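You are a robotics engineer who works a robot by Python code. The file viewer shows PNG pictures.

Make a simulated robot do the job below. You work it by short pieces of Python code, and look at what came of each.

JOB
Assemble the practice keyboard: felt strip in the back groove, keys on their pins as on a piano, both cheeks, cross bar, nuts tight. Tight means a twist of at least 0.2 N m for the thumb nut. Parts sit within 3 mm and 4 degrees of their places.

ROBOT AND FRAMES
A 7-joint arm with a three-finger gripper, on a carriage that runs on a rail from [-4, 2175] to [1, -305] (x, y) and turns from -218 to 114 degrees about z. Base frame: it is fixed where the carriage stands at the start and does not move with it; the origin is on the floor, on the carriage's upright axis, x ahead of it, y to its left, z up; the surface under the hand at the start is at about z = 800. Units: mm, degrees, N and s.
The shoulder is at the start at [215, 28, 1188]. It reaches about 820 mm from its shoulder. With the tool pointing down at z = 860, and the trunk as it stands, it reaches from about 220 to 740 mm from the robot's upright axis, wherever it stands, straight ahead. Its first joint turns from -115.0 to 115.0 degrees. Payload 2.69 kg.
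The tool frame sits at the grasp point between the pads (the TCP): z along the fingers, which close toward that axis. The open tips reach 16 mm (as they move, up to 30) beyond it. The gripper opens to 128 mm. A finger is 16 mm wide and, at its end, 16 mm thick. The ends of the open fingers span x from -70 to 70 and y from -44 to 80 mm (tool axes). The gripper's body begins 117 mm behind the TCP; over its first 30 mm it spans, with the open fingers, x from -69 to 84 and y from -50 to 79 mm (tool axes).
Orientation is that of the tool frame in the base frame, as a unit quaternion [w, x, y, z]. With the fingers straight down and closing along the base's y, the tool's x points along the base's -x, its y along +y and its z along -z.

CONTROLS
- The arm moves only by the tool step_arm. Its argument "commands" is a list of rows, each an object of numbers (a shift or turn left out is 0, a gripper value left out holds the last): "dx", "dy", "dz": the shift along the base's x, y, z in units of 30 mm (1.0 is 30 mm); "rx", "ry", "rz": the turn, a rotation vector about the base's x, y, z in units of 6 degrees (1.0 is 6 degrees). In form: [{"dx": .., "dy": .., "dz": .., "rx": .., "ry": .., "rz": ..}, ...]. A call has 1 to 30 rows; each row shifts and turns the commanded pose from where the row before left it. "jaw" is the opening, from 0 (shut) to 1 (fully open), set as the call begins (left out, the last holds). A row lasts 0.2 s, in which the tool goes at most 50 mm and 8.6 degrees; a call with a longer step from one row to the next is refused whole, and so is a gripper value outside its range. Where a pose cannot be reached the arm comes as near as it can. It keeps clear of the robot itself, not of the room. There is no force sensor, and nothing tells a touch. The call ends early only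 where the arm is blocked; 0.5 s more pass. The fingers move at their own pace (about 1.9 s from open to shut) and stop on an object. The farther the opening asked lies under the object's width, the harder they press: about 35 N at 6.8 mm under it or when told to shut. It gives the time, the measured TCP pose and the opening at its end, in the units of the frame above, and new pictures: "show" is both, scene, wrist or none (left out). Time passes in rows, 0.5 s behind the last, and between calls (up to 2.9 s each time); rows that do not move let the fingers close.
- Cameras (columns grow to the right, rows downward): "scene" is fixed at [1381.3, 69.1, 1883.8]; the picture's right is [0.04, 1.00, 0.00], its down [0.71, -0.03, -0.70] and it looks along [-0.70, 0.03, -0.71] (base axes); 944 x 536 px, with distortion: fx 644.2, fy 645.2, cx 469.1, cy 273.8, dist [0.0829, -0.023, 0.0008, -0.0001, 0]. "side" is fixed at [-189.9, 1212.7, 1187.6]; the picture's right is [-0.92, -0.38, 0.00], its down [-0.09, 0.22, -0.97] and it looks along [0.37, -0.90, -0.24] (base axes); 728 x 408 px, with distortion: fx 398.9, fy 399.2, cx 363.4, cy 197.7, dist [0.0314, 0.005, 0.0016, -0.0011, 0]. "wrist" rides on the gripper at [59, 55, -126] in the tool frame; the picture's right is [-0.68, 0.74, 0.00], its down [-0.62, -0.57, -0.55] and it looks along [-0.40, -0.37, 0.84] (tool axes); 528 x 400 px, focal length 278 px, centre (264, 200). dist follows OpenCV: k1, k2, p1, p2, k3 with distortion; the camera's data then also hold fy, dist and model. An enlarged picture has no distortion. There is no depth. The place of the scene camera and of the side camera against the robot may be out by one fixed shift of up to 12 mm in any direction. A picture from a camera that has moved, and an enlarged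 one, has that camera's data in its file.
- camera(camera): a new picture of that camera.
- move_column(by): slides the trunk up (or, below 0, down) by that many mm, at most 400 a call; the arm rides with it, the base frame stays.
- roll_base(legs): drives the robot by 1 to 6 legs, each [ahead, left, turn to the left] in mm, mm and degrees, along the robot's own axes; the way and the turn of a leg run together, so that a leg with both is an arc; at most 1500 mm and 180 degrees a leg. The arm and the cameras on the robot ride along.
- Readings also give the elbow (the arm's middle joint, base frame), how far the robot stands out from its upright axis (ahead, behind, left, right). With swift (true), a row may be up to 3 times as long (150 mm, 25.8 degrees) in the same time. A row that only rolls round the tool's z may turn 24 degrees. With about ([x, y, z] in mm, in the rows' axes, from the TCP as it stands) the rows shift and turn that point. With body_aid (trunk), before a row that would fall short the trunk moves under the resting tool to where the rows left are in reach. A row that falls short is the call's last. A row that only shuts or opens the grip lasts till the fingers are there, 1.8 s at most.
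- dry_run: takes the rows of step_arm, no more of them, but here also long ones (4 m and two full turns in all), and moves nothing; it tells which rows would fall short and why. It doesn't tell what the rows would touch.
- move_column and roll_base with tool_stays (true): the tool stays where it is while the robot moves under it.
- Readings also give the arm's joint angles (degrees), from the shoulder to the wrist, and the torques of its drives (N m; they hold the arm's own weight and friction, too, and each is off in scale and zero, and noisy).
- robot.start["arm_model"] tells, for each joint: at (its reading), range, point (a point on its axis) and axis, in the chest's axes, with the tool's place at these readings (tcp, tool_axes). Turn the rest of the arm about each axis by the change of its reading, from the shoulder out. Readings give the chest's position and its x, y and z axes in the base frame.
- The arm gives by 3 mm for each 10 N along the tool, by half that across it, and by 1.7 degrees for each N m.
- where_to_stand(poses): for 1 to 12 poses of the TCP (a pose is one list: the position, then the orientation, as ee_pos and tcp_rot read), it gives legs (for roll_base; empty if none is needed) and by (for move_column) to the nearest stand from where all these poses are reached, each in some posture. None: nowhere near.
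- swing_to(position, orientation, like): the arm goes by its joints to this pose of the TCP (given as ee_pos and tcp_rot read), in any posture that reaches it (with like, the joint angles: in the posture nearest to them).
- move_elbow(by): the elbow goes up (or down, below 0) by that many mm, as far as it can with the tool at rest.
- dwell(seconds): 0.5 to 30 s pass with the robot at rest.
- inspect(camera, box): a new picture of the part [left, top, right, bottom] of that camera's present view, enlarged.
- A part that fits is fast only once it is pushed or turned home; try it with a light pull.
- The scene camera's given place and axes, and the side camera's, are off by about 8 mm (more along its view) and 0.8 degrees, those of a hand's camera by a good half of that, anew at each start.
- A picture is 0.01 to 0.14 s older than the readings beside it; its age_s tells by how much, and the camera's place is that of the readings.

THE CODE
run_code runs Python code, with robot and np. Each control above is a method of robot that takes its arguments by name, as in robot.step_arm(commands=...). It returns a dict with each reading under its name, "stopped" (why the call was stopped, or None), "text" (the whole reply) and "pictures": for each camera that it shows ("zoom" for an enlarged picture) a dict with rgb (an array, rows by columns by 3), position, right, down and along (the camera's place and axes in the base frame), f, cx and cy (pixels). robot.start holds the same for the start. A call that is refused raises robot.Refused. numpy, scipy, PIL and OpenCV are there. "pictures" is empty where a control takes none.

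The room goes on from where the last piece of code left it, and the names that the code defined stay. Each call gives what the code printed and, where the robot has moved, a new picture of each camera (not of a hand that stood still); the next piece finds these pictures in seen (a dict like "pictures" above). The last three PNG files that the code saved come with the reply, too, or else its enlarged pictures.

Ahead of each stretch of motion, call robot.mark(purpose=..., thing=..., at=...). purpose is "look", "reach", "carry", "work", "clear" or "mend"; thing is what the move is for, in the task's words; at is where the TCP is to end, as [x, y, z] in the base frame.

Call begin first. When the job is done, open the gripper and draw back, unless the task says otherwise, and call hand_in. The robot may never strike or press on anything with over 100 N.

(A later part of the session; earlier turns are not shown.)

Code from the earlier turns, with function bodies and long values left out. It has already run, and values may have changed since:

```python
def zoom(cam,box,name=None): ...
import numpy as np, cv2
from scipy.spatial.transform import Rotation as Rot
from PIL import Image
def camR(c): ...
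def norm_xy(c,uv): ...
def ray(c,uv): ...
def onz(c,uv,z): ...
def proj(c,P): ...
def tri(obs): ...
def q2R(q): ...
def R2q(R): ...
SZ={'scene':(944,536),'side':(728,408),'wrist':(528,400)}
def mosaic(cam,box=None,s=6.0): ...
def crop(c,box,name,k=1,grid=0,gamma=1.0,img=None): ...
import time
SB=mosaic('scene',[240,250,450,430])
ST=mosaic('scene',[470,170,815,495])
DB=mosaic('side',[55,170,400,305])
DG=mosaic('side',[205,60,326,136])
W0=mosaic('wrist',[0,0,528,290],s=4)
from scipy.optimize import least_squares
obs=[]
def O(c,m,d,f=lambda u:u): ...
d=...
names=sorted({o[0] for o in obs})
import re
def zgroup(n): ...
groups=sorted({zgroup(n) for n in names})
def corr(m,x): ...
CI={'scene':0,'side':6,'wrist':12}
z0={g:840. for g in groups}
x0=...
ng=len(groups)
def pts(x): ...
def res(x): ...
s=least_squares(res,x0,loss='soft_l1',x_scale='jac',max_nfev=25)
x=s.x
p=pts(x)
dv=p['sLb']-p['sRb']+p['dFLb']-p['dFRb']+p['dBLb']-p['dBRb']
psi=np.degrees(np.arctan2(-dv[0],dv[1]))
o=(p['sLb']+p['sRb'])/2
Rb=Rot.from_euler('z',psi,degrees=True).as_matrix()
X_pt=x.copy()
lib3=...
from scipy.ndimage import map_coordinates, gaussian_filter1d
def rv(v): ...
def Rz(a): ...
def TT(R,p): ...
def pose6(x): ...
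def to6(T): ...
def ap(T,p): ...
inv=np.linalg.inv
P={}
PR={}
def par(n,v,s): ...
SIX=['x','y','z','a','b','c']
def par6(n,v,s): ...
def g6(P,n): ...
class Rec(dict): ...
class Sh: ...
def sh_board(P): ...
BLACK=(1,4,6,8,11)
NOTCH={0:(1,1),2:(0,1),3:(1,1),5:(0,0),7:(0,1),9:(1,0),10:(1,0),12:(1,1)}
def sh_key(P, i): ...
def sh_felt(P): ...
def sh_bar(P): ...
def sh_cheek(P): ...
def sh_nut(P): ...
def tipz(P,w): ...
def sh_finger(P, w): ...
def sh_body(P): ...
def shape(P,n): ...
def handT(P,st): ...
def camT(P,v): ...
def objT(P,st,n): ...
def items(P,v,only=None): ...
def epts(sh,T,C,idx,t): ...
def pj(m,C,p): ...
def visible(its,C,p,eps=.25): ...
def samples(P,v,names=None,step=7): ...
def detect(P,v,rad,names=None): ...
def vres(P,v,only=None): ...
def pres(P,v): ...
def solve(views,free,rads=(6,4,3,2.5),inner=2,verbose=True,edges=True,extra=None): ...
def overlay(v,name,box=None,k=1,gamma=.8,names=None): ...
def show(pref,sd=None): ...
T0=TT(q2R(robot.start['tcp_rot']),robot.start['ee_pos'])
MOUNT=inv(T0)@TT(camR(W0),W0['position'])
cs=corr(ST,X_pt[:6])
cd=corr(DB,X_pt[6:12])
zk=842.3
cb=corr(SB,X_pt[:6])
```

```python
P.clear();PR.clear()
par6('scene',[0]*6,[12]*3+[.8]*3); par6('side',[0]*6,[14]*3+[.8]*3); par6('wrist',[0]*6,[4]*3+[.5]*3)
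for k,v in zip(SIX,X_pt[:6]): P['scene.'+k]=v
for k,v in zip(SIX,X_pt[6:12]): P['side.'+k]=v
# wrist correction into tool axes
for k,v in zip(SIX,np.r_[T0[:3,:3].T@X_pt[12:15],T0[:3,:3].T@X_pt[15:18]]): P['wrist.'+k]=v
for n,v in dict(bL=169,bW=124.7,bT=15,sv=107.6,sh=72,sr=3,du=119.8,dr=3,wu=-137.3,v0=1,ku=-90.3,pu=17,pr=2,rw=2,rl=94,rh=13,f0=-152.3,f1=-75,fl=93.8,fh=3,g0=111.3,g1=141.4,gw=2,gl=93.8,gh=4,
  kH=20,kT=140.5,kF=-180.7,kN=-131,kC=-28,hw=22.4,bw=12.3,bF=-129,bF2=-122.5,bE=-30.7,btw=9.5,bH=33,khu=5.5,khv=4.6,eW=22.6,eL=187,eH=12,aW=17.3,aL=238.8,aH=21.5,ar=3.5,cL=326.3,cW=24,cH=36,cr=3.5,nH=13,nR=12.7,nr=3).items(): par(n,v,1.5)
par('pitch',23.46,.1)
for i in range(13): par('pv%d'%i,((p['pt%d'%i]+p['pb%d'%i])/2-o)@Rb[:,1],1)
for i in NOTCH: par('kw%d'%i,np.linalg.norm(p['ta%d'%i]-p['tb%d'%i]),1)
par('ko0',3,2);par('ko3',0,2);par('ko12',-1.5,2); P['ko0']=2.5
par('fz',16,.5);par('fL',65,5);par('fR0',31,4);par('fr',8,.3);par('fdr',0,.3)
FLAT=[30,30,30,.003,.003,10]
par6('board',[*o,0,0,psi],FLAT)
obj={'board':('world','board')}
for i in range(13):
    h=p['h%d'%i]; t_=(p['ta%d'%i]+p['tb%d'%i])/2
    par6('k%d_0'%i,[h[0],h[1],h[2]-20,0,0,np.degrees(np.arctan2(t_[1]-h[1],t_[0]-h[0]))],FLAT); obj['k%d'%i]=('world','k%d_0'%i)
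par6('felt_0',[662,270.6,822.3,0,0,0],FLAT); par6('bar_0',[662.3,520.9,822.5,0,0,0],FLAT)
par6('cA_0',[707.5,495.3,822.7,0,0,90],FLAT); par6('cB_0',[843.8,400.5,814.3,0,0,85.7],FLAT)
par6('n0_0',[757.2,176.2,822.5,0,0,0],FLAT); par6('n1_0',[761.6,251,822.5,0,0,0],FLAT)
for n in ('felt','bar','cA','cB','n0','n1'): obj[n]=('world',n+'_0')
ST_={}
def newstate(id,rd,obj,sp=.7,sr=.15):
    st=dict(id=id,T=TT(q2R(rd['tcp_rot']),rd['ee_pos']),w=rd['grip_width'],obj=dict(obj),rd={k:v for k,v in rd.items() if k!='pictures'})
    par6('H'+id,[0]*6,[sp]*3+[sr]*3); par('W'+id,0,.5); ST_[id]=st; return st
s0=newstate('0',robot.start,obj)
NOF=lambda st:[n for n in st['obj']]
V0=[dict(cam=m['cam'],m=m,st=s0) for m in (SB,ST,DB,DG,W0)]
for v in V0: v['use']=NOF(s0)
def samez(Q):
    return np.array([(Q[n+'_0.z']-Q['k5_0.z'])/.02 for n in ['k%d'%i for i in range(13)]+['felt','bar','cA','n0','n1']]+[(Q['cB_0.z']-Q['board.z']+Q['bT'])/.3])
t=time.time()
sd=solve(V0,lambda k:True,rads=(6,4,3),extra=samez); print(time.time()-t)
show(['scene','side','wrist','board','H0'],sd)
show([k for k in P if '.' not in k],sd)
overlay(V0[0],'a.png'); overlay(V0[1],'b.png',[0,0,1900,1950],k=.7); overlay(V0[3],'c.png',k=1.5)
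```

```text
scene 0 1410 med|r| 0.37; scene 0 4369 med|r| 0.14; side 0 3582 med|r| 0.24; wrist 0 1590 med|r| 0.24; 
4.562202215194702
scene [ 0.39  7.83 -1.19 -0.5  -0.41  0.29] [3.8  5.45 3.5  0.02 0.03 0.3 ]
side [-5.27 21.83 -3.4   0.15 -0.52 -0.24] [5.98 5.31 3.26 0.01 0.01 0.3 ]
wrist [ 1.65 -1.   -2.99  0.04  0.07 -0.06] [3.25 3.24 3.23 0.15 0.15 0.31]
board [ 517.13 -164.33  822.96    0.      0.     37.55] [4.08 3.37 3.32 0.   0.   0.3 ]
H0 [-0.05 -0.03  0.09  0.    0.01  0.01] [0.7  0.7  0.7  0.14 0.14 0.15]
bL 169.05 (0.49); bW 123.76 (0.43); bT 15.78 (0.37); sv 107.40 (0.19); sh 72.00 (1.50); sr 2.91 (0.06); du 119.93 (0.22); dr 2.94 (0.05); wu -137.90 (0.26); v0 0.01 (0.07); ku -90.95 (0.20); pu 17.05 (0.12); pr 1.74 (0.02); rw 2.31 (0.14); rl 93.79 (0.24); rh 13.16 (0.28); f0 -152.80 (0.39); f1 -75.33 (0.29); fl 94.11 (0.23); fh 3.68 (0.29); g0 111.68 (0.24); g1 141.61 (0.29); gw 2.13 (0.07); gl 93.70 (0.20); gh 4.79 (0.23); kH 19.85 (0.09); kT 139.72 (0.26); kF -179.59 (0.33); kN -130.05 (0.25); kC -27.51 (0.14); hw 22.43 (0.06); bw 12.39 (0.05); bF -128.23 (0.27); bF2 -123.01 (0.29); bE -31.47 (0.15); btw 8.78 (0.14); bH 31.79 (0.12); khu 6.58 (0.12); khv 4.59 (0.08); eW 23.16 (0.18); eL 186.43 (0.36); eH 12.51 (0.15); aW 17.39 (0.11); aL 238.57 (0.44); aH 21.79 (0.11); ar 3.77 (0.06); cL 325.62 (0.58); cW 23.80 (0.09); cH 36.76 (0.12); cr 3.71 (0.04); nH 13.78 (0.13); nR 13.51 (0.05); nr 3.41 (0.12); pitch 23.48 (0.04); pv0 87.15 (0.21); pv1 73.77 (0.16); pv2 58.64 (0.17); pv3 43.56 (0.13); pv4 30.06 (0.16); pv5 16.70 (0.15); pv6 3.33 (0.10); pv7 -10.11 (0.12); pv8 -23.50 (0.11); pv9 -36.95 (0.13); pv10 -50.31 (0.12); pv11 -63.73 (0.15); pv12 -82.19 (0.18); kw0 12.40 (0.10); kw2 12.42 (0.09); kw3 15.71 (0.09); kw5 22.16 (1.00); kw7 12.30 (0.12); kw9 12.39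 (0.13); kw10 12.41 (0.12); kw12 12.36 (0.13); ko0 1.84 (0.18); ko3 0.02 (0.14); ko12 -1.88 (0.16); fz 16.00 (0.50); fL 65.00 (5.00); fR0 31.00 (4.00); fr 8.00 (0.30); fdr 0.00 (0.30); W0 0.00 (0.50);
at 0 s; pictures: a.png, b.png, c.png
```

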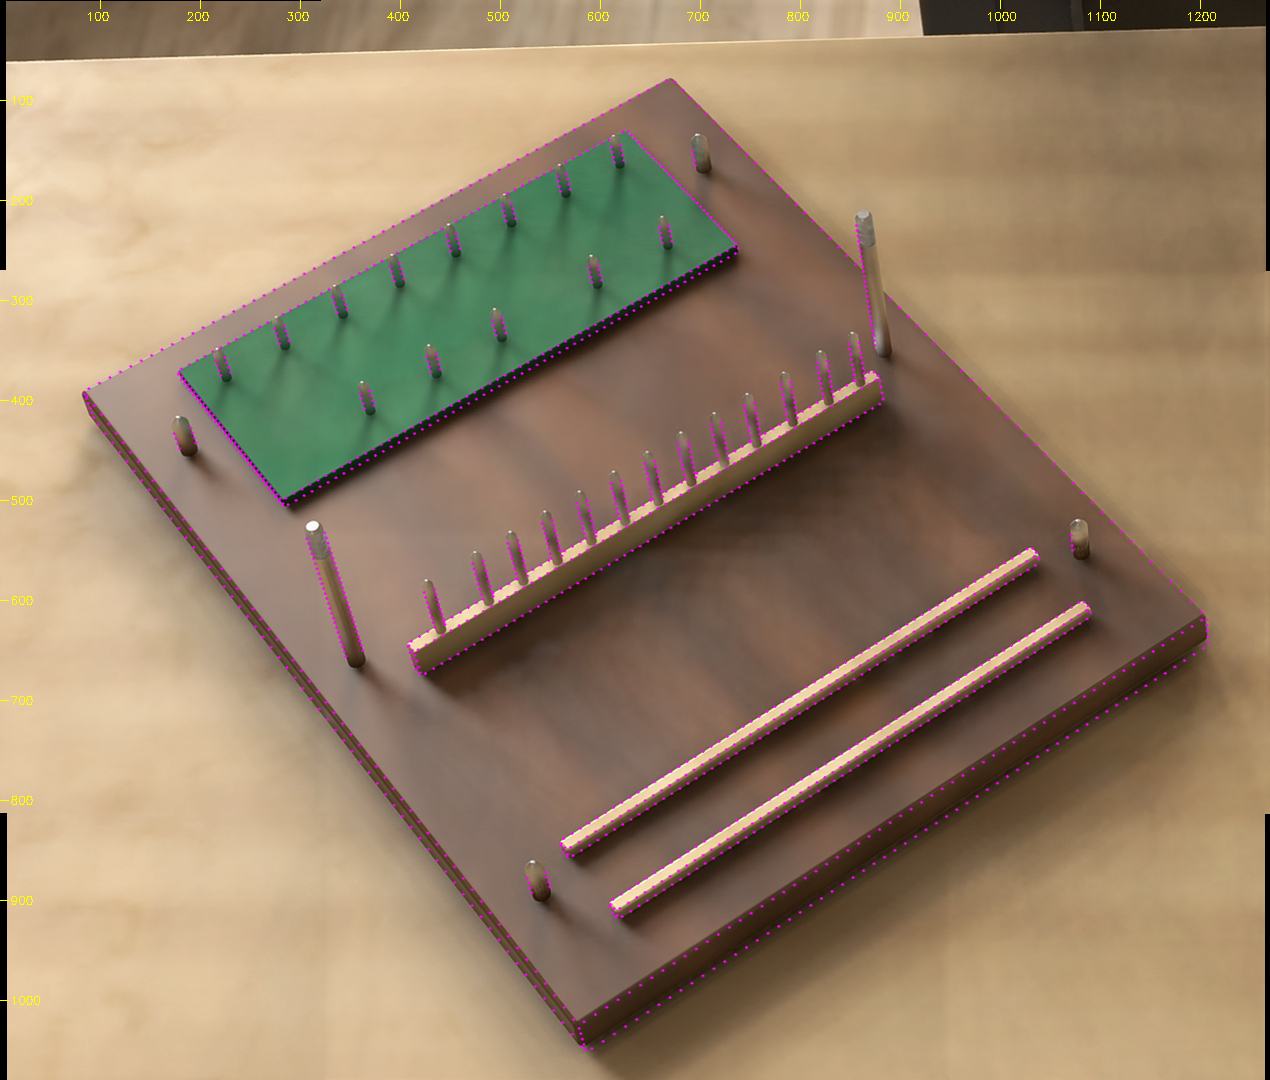

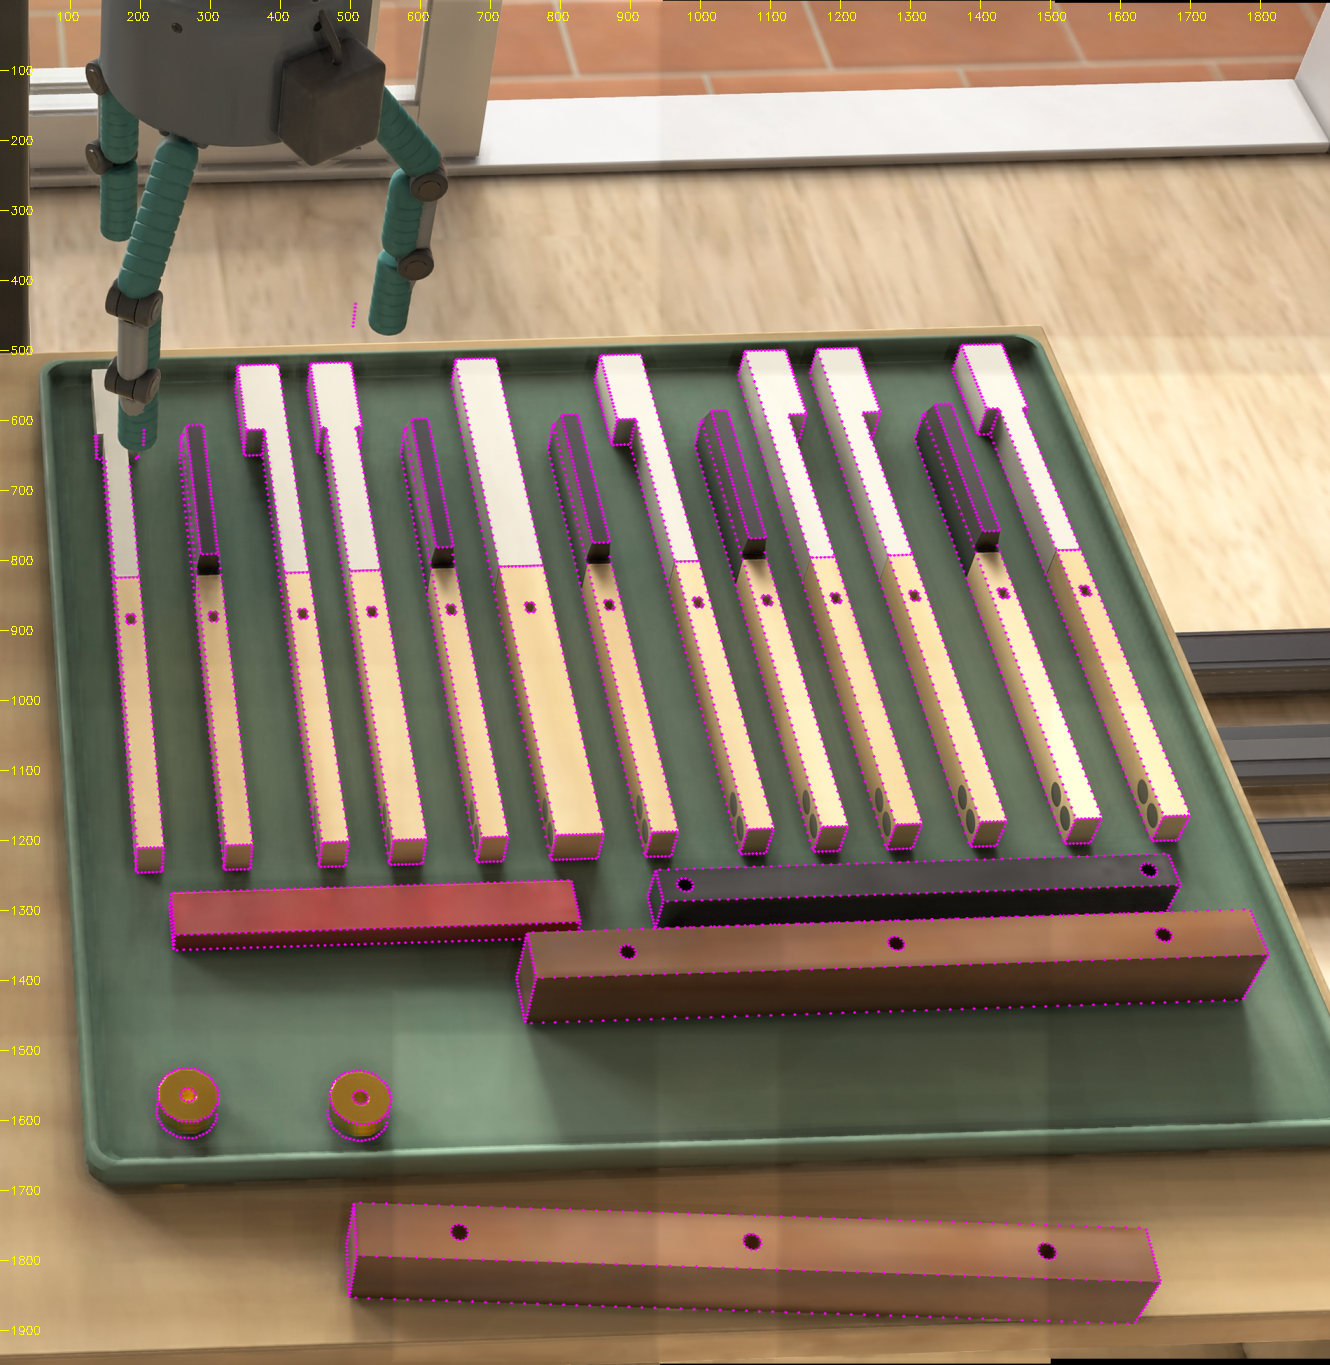

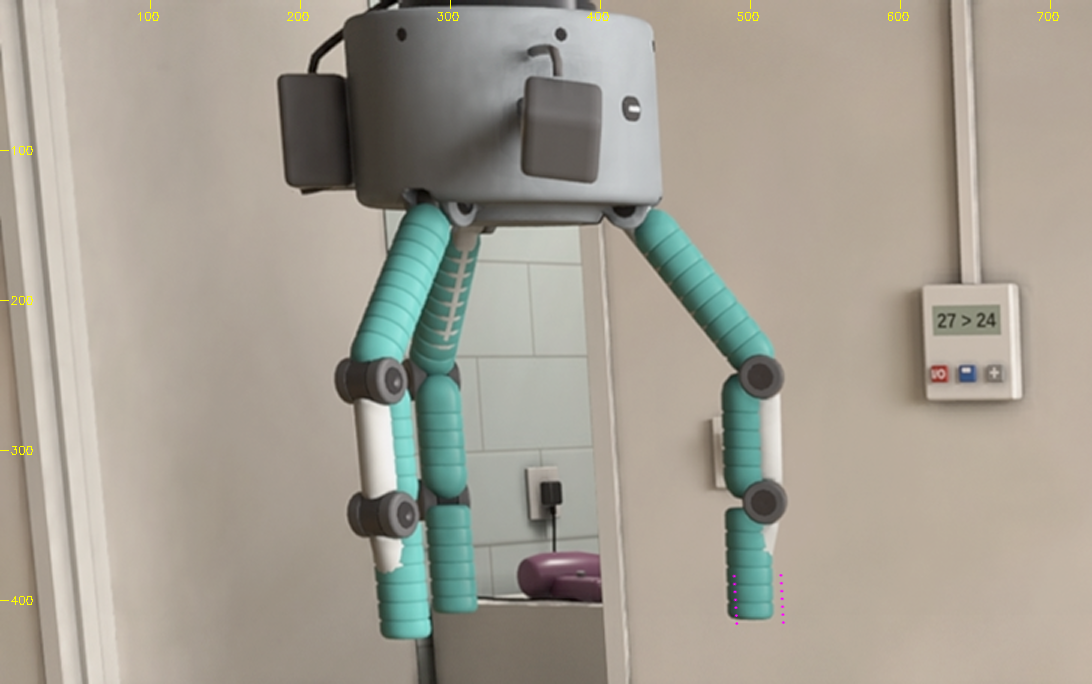

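```python
lib4='''
def sh_finger(P,w):
    s=Sh(); R=w/2+8+P['fdr']; z=tipz(P,w); r=P['fr']
    s.e((0,R,z-17),(0,R,z-3),1,r); s.e((0,R,z-17),(0,R,z-3),1,-r)
    s.ring(0,R,z-.6,r-.7,n=16,w=.5)
    for a,b in((.96,.25),(.85,.5),(.7,.7),(.5,.85),(.25,.96)): s.occ(-a*7.9,a*7.9,R-b*7.9,R+b*7.9,z-40,z-1.6)
    s.occ(-6,6,R+4,R+11,z-40,z-24)
    s.occ(-8,8,R-8,R+13,z-85,z-38)
    for zz in(z-40,z-81): s.occ(-11.5,11.5,R-2,R+13,zz-7.5,zz+7.5)
    for k in range(6):
        q=(k+.5)/6; rr=R+3+(P['fR0']+3-R-3)*q; zz=z-81+(-118-(z-81))*q; s.occ(-8.5,8.5,rr-11,rr+11,zz-7,zz+7)
    return s
def tealmask(m,d=4):
    h=cv2.cvtColor(m['rgb'],cv2.COLOR_RGB2HSV); k=((h[...,0]>=80)&(h[...,0]<=96)&(h[...,1]>70)&(h[...,2]>35)).astype(np.uint8)
    k=cv2.morphologyEx(k,cv2.MORPH_OPEN,np.ones((5,5),np.uint8)); return cv2.dilate(k,np.ones((2*d+1,2*d+1),np.uint8))>0
def tipfn(k): return lambda Q,st: ap(handT(Q,st)@TT(Rz(120*k),[0,0,0]),[0,st['w']/2+8,tipz(Q,st['w'])])
'''
open('lib4.py','w').write(lib4); exec(lib4)
for k in range(3): print(k,tipfn(k)(P,s0))
V0[1]['pts']=[(tipfn(0),np.array([555,457]),2.),(tipfn(1),np.array([197,623]),2.),(tipfn(2),np.array([170,326]),2.)]
V0[3]['pts']=[(tipfn(0),np.array([270,424]),1.5),(tipfn(1),np.array([303.5,407]),1.5),(tipfn(2),np.array([500.5,411]),1.5)]
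sd=solve(V0,lambda k:True,rads=(4,4),extra=samez)
V0[1]['pts']=[];V0[3]['pts']=[]
for v in V0: v['use']=None
sd=solve(V0,lambda k:True,rads=(6,4,3),extra=samez)
show(['scene','side','wrist','board','H0','fz','fr','fdr','pitch'],sd)
a=overlay(V0[1],None,[100,200,700,700],k=1.4); b=overlay(V0[3],None,[200,200,600,450],k=2.8); Image.fromarray(np.hstack([a,b[:700]])).save('a.png'); overlay(V0[4],'b.png',k=.7)
```

```text
0 [ 564.14  254.72 1093.85]
1 [ 626.46  146.8  1093.84]
2 [ 501.84  146.79 1093.86]
scene 0 1410 med|r| 0.38; scene 0 4420 med|r| 0.14; side 0 3591 med|r| 0.25; wrist 0 1840 med|r| 0.23; 
scene 0 1409 med|r| 0.39; scene 0 4459 med|r| 0.14; side 0 3579 med|r| 0.24; side 0 68 med|r| 0.39; wrist 0 1926 med|r| 0.21; 
scene [ 1.27  5.15 -6.42 -0.5  -0.41  0.51] [1.58 2.14 1.62 0.02 0.02 0.14]
side [-9.12 13.38 -8.77  0.16 -0.52 -0.02] [2.94 2.64 0.91 0.01 0.01 0.14]
wrist [ 1.35 -7.54  2.21 -0.06  0.21 -0.3 ] [0.21 0.22 0.6  0.07 0.07 0.03]
board [ 518.68 -170.44  817.44    0.      0.     37.76] [1.13 0.93 0.99 0.   0.   0.14]
H0 [-0.04  0.06  0.18 -0.08 -0.12 -0.02] [0.69 0.69 0.69 0.07 0.07 0.14]
fz 15.87 (0.49); fr 7.90 (0.03); fdr 0.09 (0.21); pitch 23.49 (0.04);
at 0 s; pictures: a.png, b.png
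```

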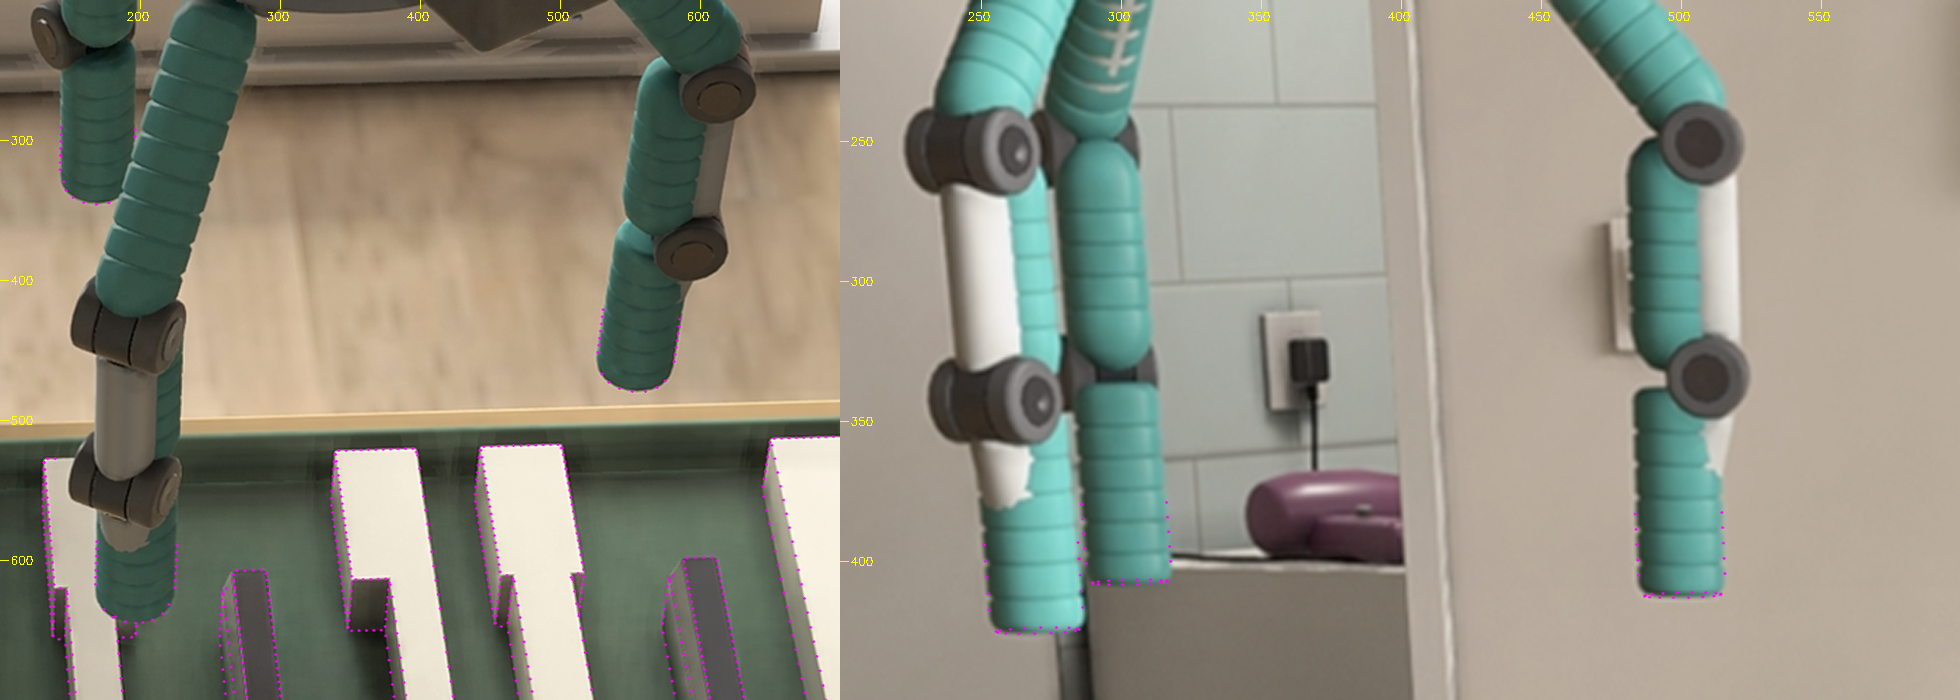

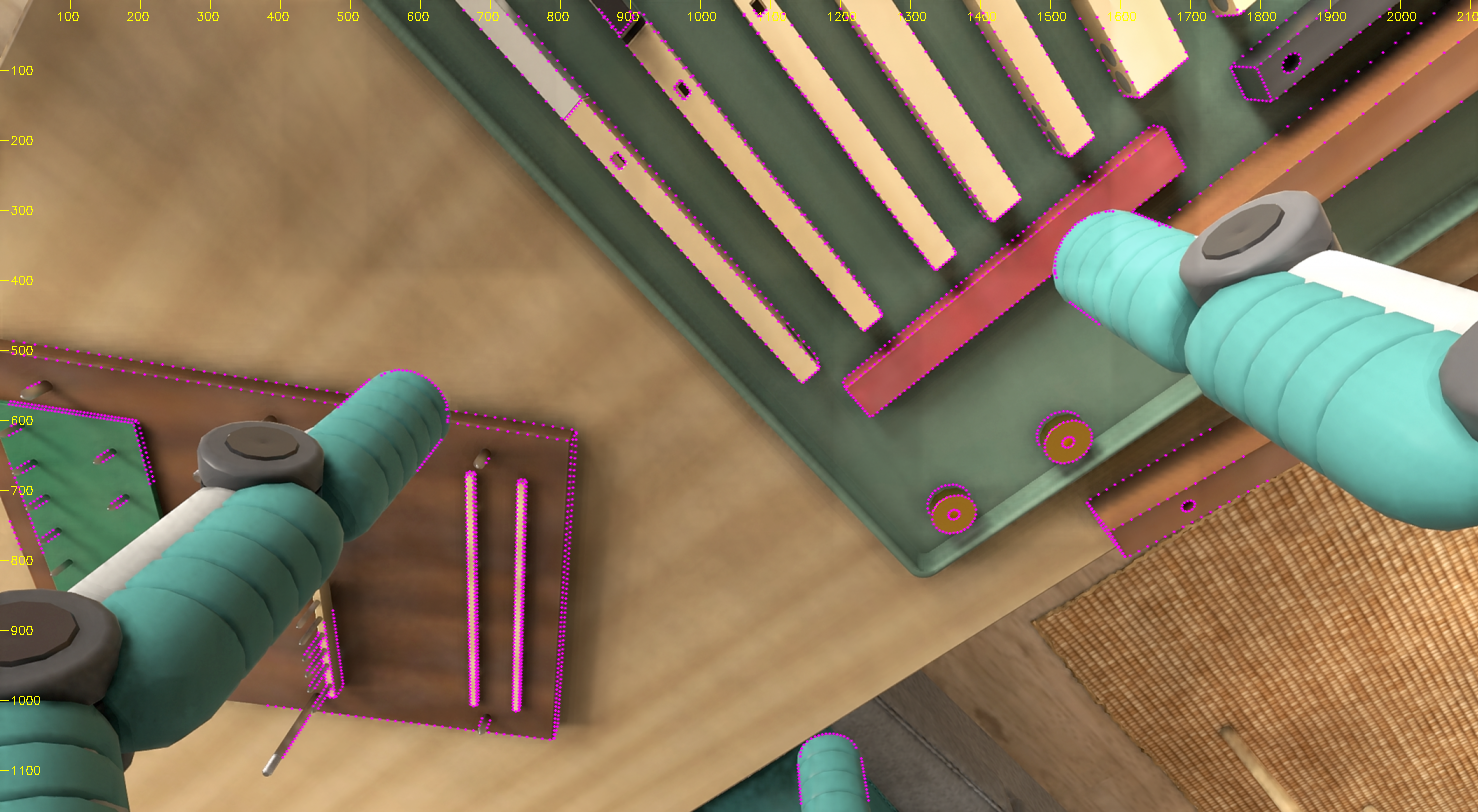

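```python
show(['board']+[obj[n][1] for n in obj if n!='board'])
RD=np.diag([-1.,1,-1])
def Rt(yaw,lean=(0,0)): return rv([lean[0],lean[1],0])@Rz(yaw)@RD
def pq(p,R): return [float(v) for v in p]+R2q(R)
B=pose6(g6(P,'board'))
for nm,ps in dict(cB=[pq([852,390,850],Rt(90))],cA=[pq([715,485,860],Rt(90))],n0=[pq([765,166,845],Rt(0))],n1=[pq([769,240,845],Rt(0))],
   cB25=[pq([840,390,850],Rt(90,(0,-25)))],
   keys=[pq([550,645,850],Rt(0)),pq(ap(B,[70,-85,50]),Rt(38))],
   felt=[pq([668,260,845],Rt(90)),pq(ap(B,[126,0,35]),Rt(128))]).items():
    try: print(nm,robot.where_to_stand(poses=ps)['text'])
    except Exception as e: print(nm,e)
print(robot.dry_run(commands=[dict(dx=(765-564.2)/30,dy=(-182.8)/30,dz=(845-1109.8)/30)])['text'])
N1=zoom('side',[196,196,232,218],'a.png'); N2=zoom('wrist',[330,140,400,200],'b.png'); N3=zoom('side',[320,168,352,205],'c.png')
```

```text
board [ 518.68 -170.44  817.44    0.      0.     37.76] 
k0_0 [495.91 159.71 809.55  -0.    -0.     0.06] 
k1_0 [495.88 201.36 809.56  -0.     0.     0.04] 
k2_0 [495.86 246.36 809.56   0.     0.     0.05] 
k3_0 [495.82 281.28 809.56  -0.    -0.     0.06] 
k4_0 [495.8  321.28 809.56  -0.     0.     0.03] 
k5_0 [495.79 361.2  809.56  -0.     0.     0.04] 
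k6_0 [495.75 401.22 809.56  -0.     0.     0.01] 
k7_0 [495.75 446.17 809.56  -0.     0.     0.04] 
k8_0 [495.68 481.16 809.56   0.    -0.     0.02] 
k9_0 [495.56 516.05 809.56  -0.     0.     0.04] 
k10_0 [495.53 556.03 809.56  -0.     0.     0.03] 
k11_0 [495.51 601.08 809.56   0.     0.     0.01] 
k12_0 [495.47 642.75 809.55  -0.    -0.     0.01] 
felt_0 [667.64 261.35 809.56  -0.    -0.     0.05] 
bar_0 [666.67 511.24 809.56  -0.     0.     0.09] 
cA_0 [711.65 486.28 809.56   0.     0.    90.09] 
cB_0 [848.12 392.83 801.63   0.     0.    85.96] 
n0_0 [762.87 167.6  809.56  -0.    -0.    10.33] 
n1_0 [766.82 242.5  809.56   0.    -0.   -13.22] 
cB legs: None
by: None
cA legs: [[-0.6, 376.6, 0.0]]
by: 0.0
n0 legs: None
by: None
n1 legs: None
by: None
cB25 legs: [[-0.5, 301.6, 0.0]]
by: -100.0
keys legs: None
by: None
felt legs: [[-0.1, 76.6, 0.0]]
by: 0.0
would fall short: row 1 (row 1: the arm is stretched; short by 47.0 mm and 0.0 degrees; no clear posture reaches the last pose from here; it does with the tool turned by [11.0, -11.0, 0.0] degrees about the base axes; with body_aid the robot looks for a place from which the rows are in reach)
at 0 s; pictures: scene, wrist, side, a.png, b.png, c.png
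```

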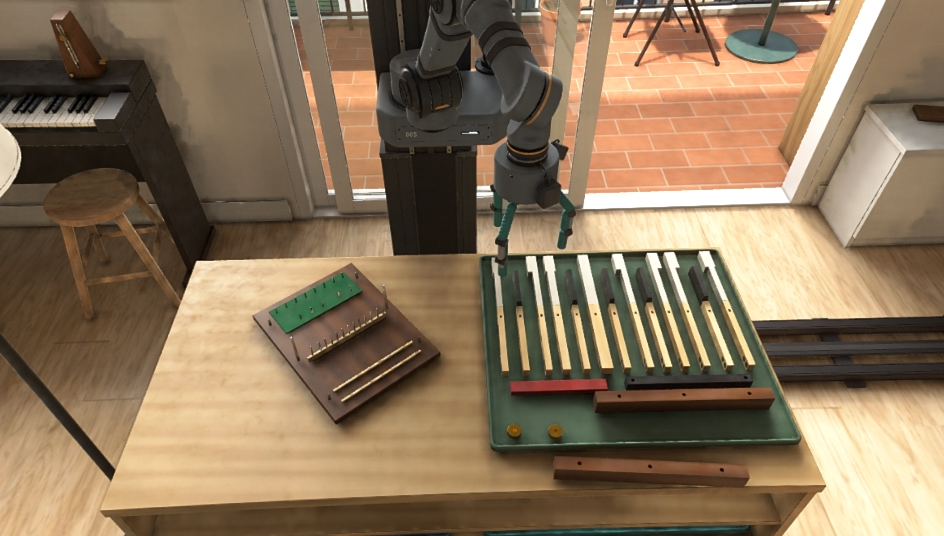

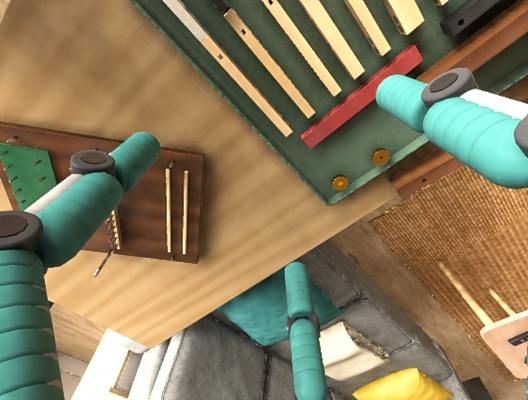

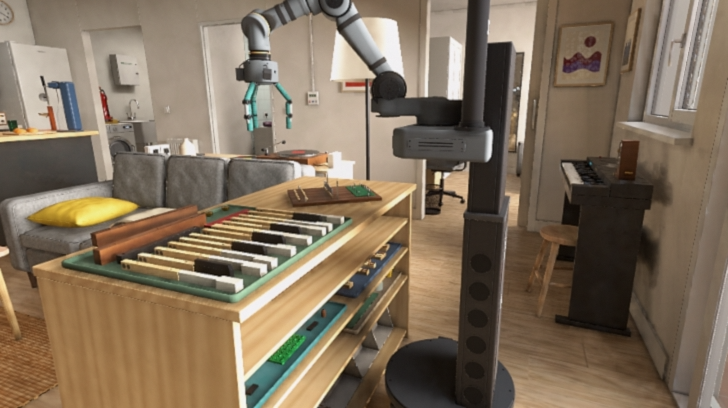

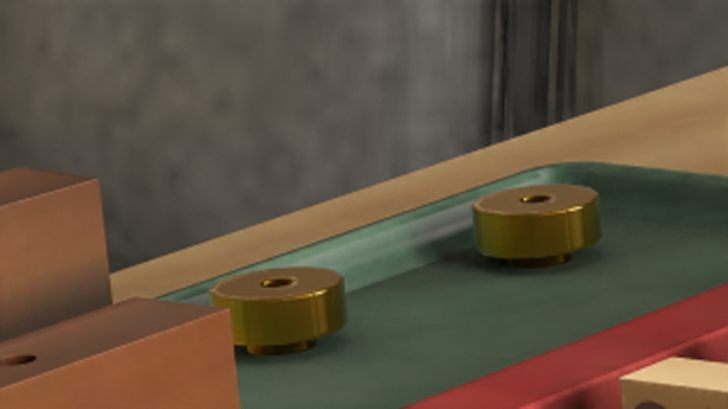

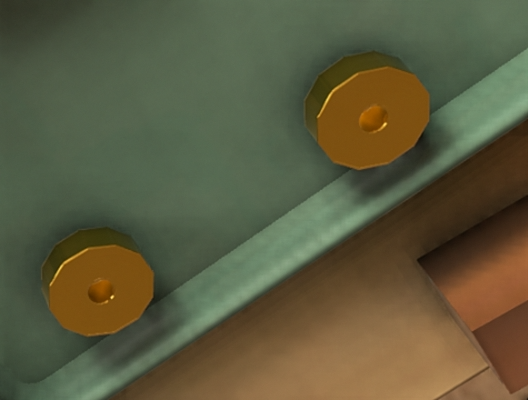

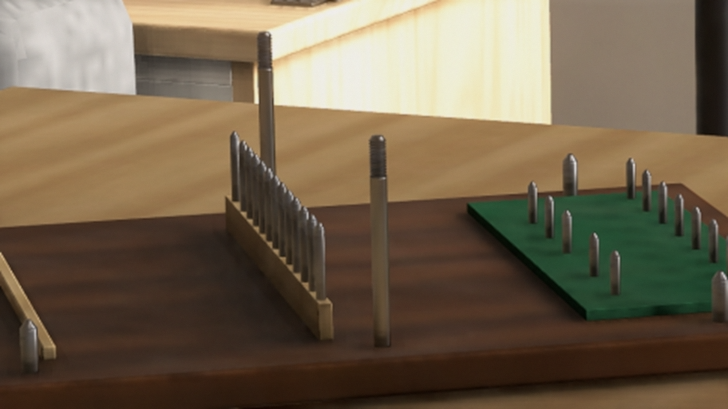

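```python
import inspect as _i
try: print(_i.signature(robot.step_arm))
except Exception as e: print(e)
lib5='''
RD=np.diag([-1.,1,-1])
def Rt(yaw,lean=(0,0)): return rv([lean[0],lean[1],0])@Rz(yaw)@RD
def logR(R): return np.degrees(Rot.from_matrix(R).as_rotvec())
def up(T,dz,dx=0,dy=0):
    T=T.copy();T[:3,3]+=[dx,dy,dz];return T
def plan(T0,wps,vmax=200.,wmax=38.,acc=350.,blend=40.):
    # wps: list of T or (T,speed on the leg that ends there[,blend]); returns poses, one per 0.2 s
    W=[(T0,vmax,0)]+[((w[0],w[1],w[2] if len(w)>2 else blend) if isinstance(w,tuple) else (w,vmax,blend)) for w in wps]
    R0=T0[:3,:3]; X=[np.r_[w[0][:3,3],logR(w[0][:3,:3]@R0.T)*vmax/wmax] for w in W]
    nrm=lambda d: np.maximum(np.linalg.norm(d[...,:3],axis=-1),np.linalg.norm(d[...,3:],axis=-1))
    pts=[X[0]];vl=[W[1][1]]; last=X[0]
    def line(a,b,v):
        n=max(2,int(nrm(b-a)/.25))
        for t in np.linspace(0,1,n+1)[1:]: pts.append(a+(b-a)*t); vl.append(v)
    for i in range(1,len(X)):
        if i==len(X)-1: line(last,X[i],W[i][1]); break
        d0,d1=X[i]-X[i-1],X[i+1]-X[i]; l0,l1=max(nrm(d0),1e-6),max(nrm(d1),1e-6)
        b0=min(W[i][2],l0*(.5 if i>1 else .8)); b1=min(W[i][2],l1*(.5 if i<len(X)-2 else .8))
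        a=X[i]-d0/l0*b0; b=X[i]+d1/l1*b1; line(last,a,W[i][1])
        ang=np.linalg.norm(d0/l0-d1/l1); vc=np.sqrt(acc*2*max(min(b0,b1),1)/max(ang,1e-3))
        n=max(2,int((b0+b1)/.25))
        for t in np.linspace(0,1,n+1)[1:]: pts.append((1-t)**2*a+2*t*(1-t)*X[i]+t*t*b); vl.append(min(vc,W[i][1] if t<.5 else W[i+1][1]))
        last=b
    pts=np.array(pts); ds=nrm(np.diff(pts,axis=0))+1e-9; v=np.array(vl,float); v[0]=v[-1]=0
    for i in range(1,len(v)): v[i]=min(v[i],np.sqrt(v[i-1]**2+2*acc*ds[i-1]))
    for i in range(len(v)-2,-1,-1): v[i]=min(v[i],np.sqrt(v[i+1]**2+2*acc*ds[i]))
    t=np.r_[0,np.cumsum(2*ds/(v[1:]+v[:-1]+1e-9))]; n=max(1,int(np.ceil(t[-1]/.2))); ts=np.linspace(0,t[-1],n+1)[1:]
    Q=np.array([np.interp(ts,t,pts[:,k]) for k in range(6)]).T
    return [TT(rv(q[3:]*wmax/vmax)@R0,q[:3]) for q in Q]
def rows_of(T0,poses):
    rows=[]
    for T in poses:
        d=(T[:3,3]-T0[:3,3])/30; r=logR(T[:3,:3]@T0[:3,:3].T)/6; T0=T
        rows.append({k:round(float(v),5) for k,v in zip(('dx','dy','dz','rx','ry','rz'),np.r_[d,r])})
    return rows
def rdT(r): return TT(q2R(r['tcp_rot']),r['ee_pos'])
def dT(A,B): return np.r_[A[:3,3]-B[:3,3],logR(A[:3,:3]@B[:3,:3].T)]
LOG=[]
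def report(r):
    global LAST; LAST=r
    print('t',r['time_s'],'pos',r['ee_pos'],'rd-est',dT(rdT(r),CUR),'w',r['grip_width'],'q',r['joint angles'],'tq',r['joint torques'],'STOPPED %s'%r['stopped'] if r['stopped'] else '')
    LOG.append((CUR.copy(),{k:v for k,v in r.items() if k!='pictures'}))
    if r['stopped']: print(r['text'])
def send(rows,jaw=None,**kw):
    for i in range(0,len(rows),30):
        a=dict(commands=rows[i:i+30],**kw)
        if jaw is not None and i==0: a['jaw']=float(np.clip(jaw/128,0,1))
        r=robot.step_arm(**a)
        if r['stopped']: break
    return r
def go(wps,jaw=None,dry=False,pre=0,**kw):
    # CUR: best estimate of the true pose; moves are sent as differences from it
    global CUR
    if not isinstance(wps,list): wps=[wps]
    ps=plan(CUR,wps,**kw); rows=[{'dz':0.}]*pre+rows_of(CUR,ps)
    if dry:
        print(len(rows),'rows;',robot.dry_run(commands=rows[:30])['text']); return ps
    r=send(rows,jaw); CUR=ps[-1] if not r['stopped'] else rdT(r); print(len(rows),'rows',end=' '); report(r)
    if r['stopped']: raise RuntimeError('stopped')
    return r
def grip(w,n=1):
    r=send([{'dz':0.}]*n,w); report(r); return r
def roll(dy,**kw):
    global CUR
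    r=robot.roll_base(legs=[[0,float(dy),0]],**kw); CUR=rdT(r); report(r); print(r['robot x, y, heading'],r['chest position']); return r
def mark(purpose,thing,T): robot.mark(purpose=purpose,thing=thing,at=[round(float(v),1) for v in T[:3,3]])
def rawbox(cam,pts,pad=8):
    m=robot.start['pictures'][cam]; C=camT(P,dict(cam=cam,m=m)); c=dict(m); c['position']=C[:3,3]; c['right'],c['down'],c['along']=C[:3,:3].T
    uv=np.atleast_2d(proj(c,pts)); W,H=SZ[cam]
    return [max(0,uv[:,0].min()-pad),max(0,uv[:,1].min()-pad),min(W,uv[:,0].max()+pad),min(H,uv[:,1].max()+pad)]
def objpts(st,names):
    out=[]
    for n in names:
        if n=='F': out+=[tipfn(k)(P,st)+[0,0,z] for k in range(3) for z in(-5,30)]
        else:
            E=np.array(shape(P,n).E); out+=list(ap(objT(P,st,n),E[:,:3]))+list(ap(objT(P,st,n),E[:,3:6]))
    return np.array(out)
VIEWS={}
def look(id,roi,ws=3,wbox=None,cams=('wrist','scene','side'),rd=None):
    st=newstate(id,rd or LAST,OBJ,sp=1.,sr=.25); st['cur']=CUR.copy(); vs=[]
    for cam in cams:
        m=mosaic('wrist',wbox,s=ws) if cam=='wrist' else mosaic(cam,rawbox(cam,objpts(st,roi)))
        vs.append(dict(cam=cam,m=m,st=st))
    VIEWS[id]=vs; return st,vs
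def sheet(vs,name,H=800,over=True,gamma=.8):
    ims=[]
    for v in vs:
        h=v['m']['rgb'].shape[0]; k=min(H/h,1000/v['m']['rgb'].shape[1])
        im=overlay(v,None,k=k,gamma=gamma) if over else crop(v['m'],[0,0,9999,9999],None,k=k,gamma=gamma)
        ims.append(np.pad(im,((0,max(0,H-im.shape[0])),(0,4),(0,0)))[:H])
    Image.fromarray(np.hstack(ims)).save(name)
def Rclosed(w): return (w+16)/1.5
'''
open('lib5.py','w').write(lib5); exec(lib5)
lib6='''
def sh_nut(P):
    s=Sh(); s.ring(0,0,P['nH'],P['nR'],w=.6); s.ring(0,0,P['nC'],P['nR'],w=.4); s.ring(0,0,P['nH'],P['nr'],w=.3)
    for a,b in((.96,.25),(.7,.7),(.25,.96)): s.occ(-a*P['nR'],a*P['nR'],-b*P['nR'],b*P['nR'],P['nC'],P['nH'])
    return s
'''
open('lib6.py','w').write(lib6); exec(lib6); par('nC',4,1)
OBJ=dict(obj); CUR=handT(P,s0); LAST=robot.start
sd=solve(V0,lambda k:True,rads=(4,3),extra=samez); show(['nC','nH','nR','n0_0','n1_0'],sd)
for w in (20,23,36,44,128): print(w,tipz(P,w))
```

```text
(**given)
scene 0 1404 med|r| 0.37; scene 0 4463 med|r| 0.14; side 0 3583 med|r| 0.23; side 0 68 med|r| 0.43; wrist 0 1919 med|r| 0.21; 
nC 4.15 (0.24); nH 13.78 (0.13); nR 13.47 (0.05); n0_0 [762.91 167.59 809.54  -0.    -0.    10.33] [0.78 0.85 0.98 0.   0.   1.83]
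n1_0 [766.86 242.51 809.54   0.    -0.   -13.91] [0.8  0.86 0.98 0.   0.   1.76]
20 29.1316445211437
23 29.419336284604043
36 30.25132800457638
44 30.435695477903693
128 15.871409062599511
at 0 s; pictures: none, as the robot has not moved
```

```python
def felt_grasp():
    F=pose6(g6(P,OBJ['felt'][1])); R=Rclosed(P['eW']); off=R-8-P['eW']/2
    return F@TT(Rt(-90),[-off,0,5+tipz(P,2*(R-8))])
G=felt_grasp(); print(to6(G@TT(RD,[0,0,0])))
mark('reach','felt strip',G)
roll(120)
go([up(G,110),(up(G,30),120)],dry=True)
```

```text
[661.12 261.34 844.8    0.     0.   -89.96]
t 1.6 pos [562.8, 301.9, 1108.6] rd-est [0. 0. 0. 0. 0. 0.] w 127.9 q [-10.1, -13.9, 25.3, 89.0, -21.9, 77.7, 2.0] tq [-0.35, -0.1, -11.71, -5.25, -0.17, 0.04, -0.03] 
[-0.5, 118.0, 0.2] [0.7, 120.8, 1209.9]
18 rows; every row is in reach
at 2 s; pictures: scene, wrist, side
```

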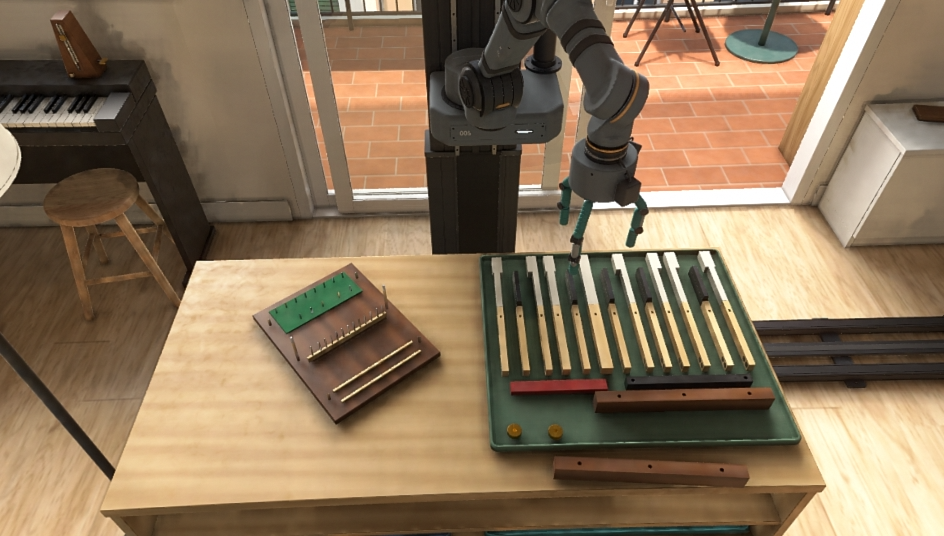

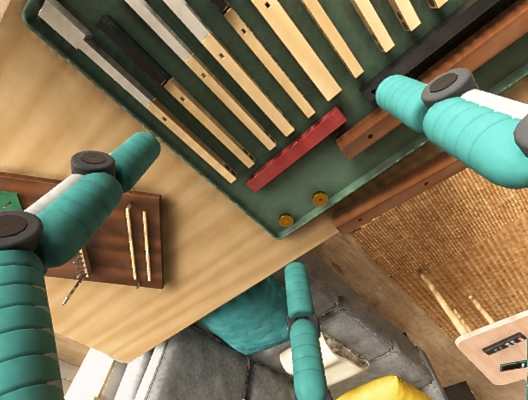

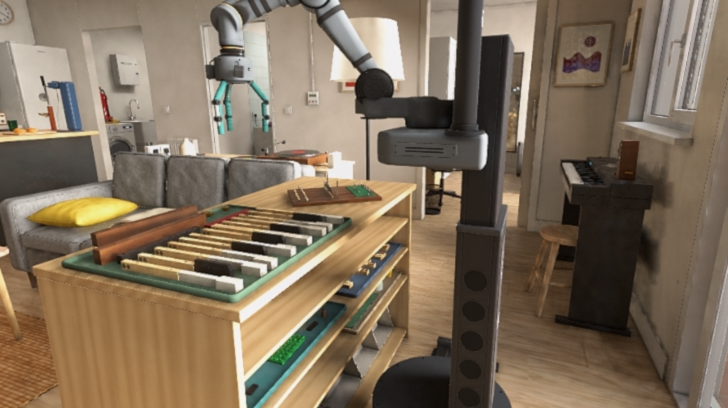

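```python
st,vs=look('1',['F'],ws=3,wbox=[0,0,528,300])
def camread(v): return TT(camR(v['m']),v['m']['position'])@inv(MOUNT)
sd=solve(vs,['H1'],rads=(12,8,4,3))
ALL=V0+vs
sd=solve(ALL,lambda k:True,rads=(3,3),extra=samez)
show(['scene','side','wrist','board','H0','H1'],sd); print('\ncamread-vision',dT(camread(vs[0]),handT(P,st)), LAST['tcp_rot'])
print(dT(handT(P,st),handT(P,s0)))
CUR=handT(P,st); G=felt_grasp()
go([up(G,110),(up(G,30),120)],jaw=44.2)
st,vs=look('2',['F','felt'])
sd=solve(vs,['H2','W2','fz'],rads=(14,9,5,3)); show(['H2','W2','fz'],sd); print('\nvision-CUR',dT(handT(P,st),CUR),'camread-vision',dT(camread(vs[0]),handT(P,st)))
overlay(vs[0],'a.png',k=.8); sheet(vs[1:],'b.png')
```

```text
wrist 1 2230 med|r| 0.20; scene 1 653 med|r| 0.23; side 1 72 med|r| 0.52; 
scene 0 1403 med|r| 0.35; scene 0 4465 med|r| 0.15; side 0 3583 med|r| 0.23; side 0 68 med|r| 0.41; wrist 0 1915 med|r| 0.22; wrist 1 2227 med|r| 0.19; scene 1 653 med|r| 0.20; side 1 72 med|r| 0.45; 
scene [ 0.74  5.55 -7.02 -0.5  -0.41  0.56] [1.5  1.83 1.52 0.01 0.02 0.12]
side [-10.43  12.38  -9.24   0.15  -0.52   0.03] [2.51 2.35 0.81 0.01 0.01 0.12]
wrist [ 1.44 -7.61  2.21 -0.1   0.19 -0.31] [0.17 0.17 0.57 0.05 0.05 0.02]
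board [ 518.4  -170.64  817.01   -0.      0.     37.8 ] [1.01 0.87 0.9  0.   0.   0.12]
H0 [-0.53 -0.16 -0.22 -0.13 -0.11  0.01] [0.58 0.57 0.57 0.05 0.05 0.12]
H1 [ 1.02  0.46  0.84 -0.06 -0.11  0.02] [0.6  0.59 0.57 0.05 0.05 0.12]

camread-vision [-0.1   0.76  0.38  0.02  0.12  0.03] [0.0, 0.0, 1.0, -0.001]
[  0.14 119.73  -0.14  -0.04   0.     0.01]
18 rows t 5.6 pos [659.8, 263.3, 874.6] rd-est [-0.67  2.08  0.21  0.08 -0.08 -0.1 ] w 44.5 q [-16.9, 4.8, 64.4, 72.4, -13.1, 50.2, 88.9] tq [-0.92, -0.09, -15.84, -3.97, 0.01, -0.13, -0.04] 
wrist 2 1485 med|r| 0.27; scene 2 720 med|r| 0.17; side 2 1325 med|r| 0.24; 
H2 [ 0.83 -0.05  0.61 -0.07  0.17  0.04] [0.03 0.03 0.03 0.02 0.01 0.01]
W2 0.07 (0.08); fz 15.21 (0.12); 
vision-CUR [ 0.16  2.03  0.81  0.01  0.09 -0.06] camread-vision [-0.77 -1.07  0.64  0.08 -0.16  0.06]
at 6 s; pictures: scene, wrist, side, a.png
```

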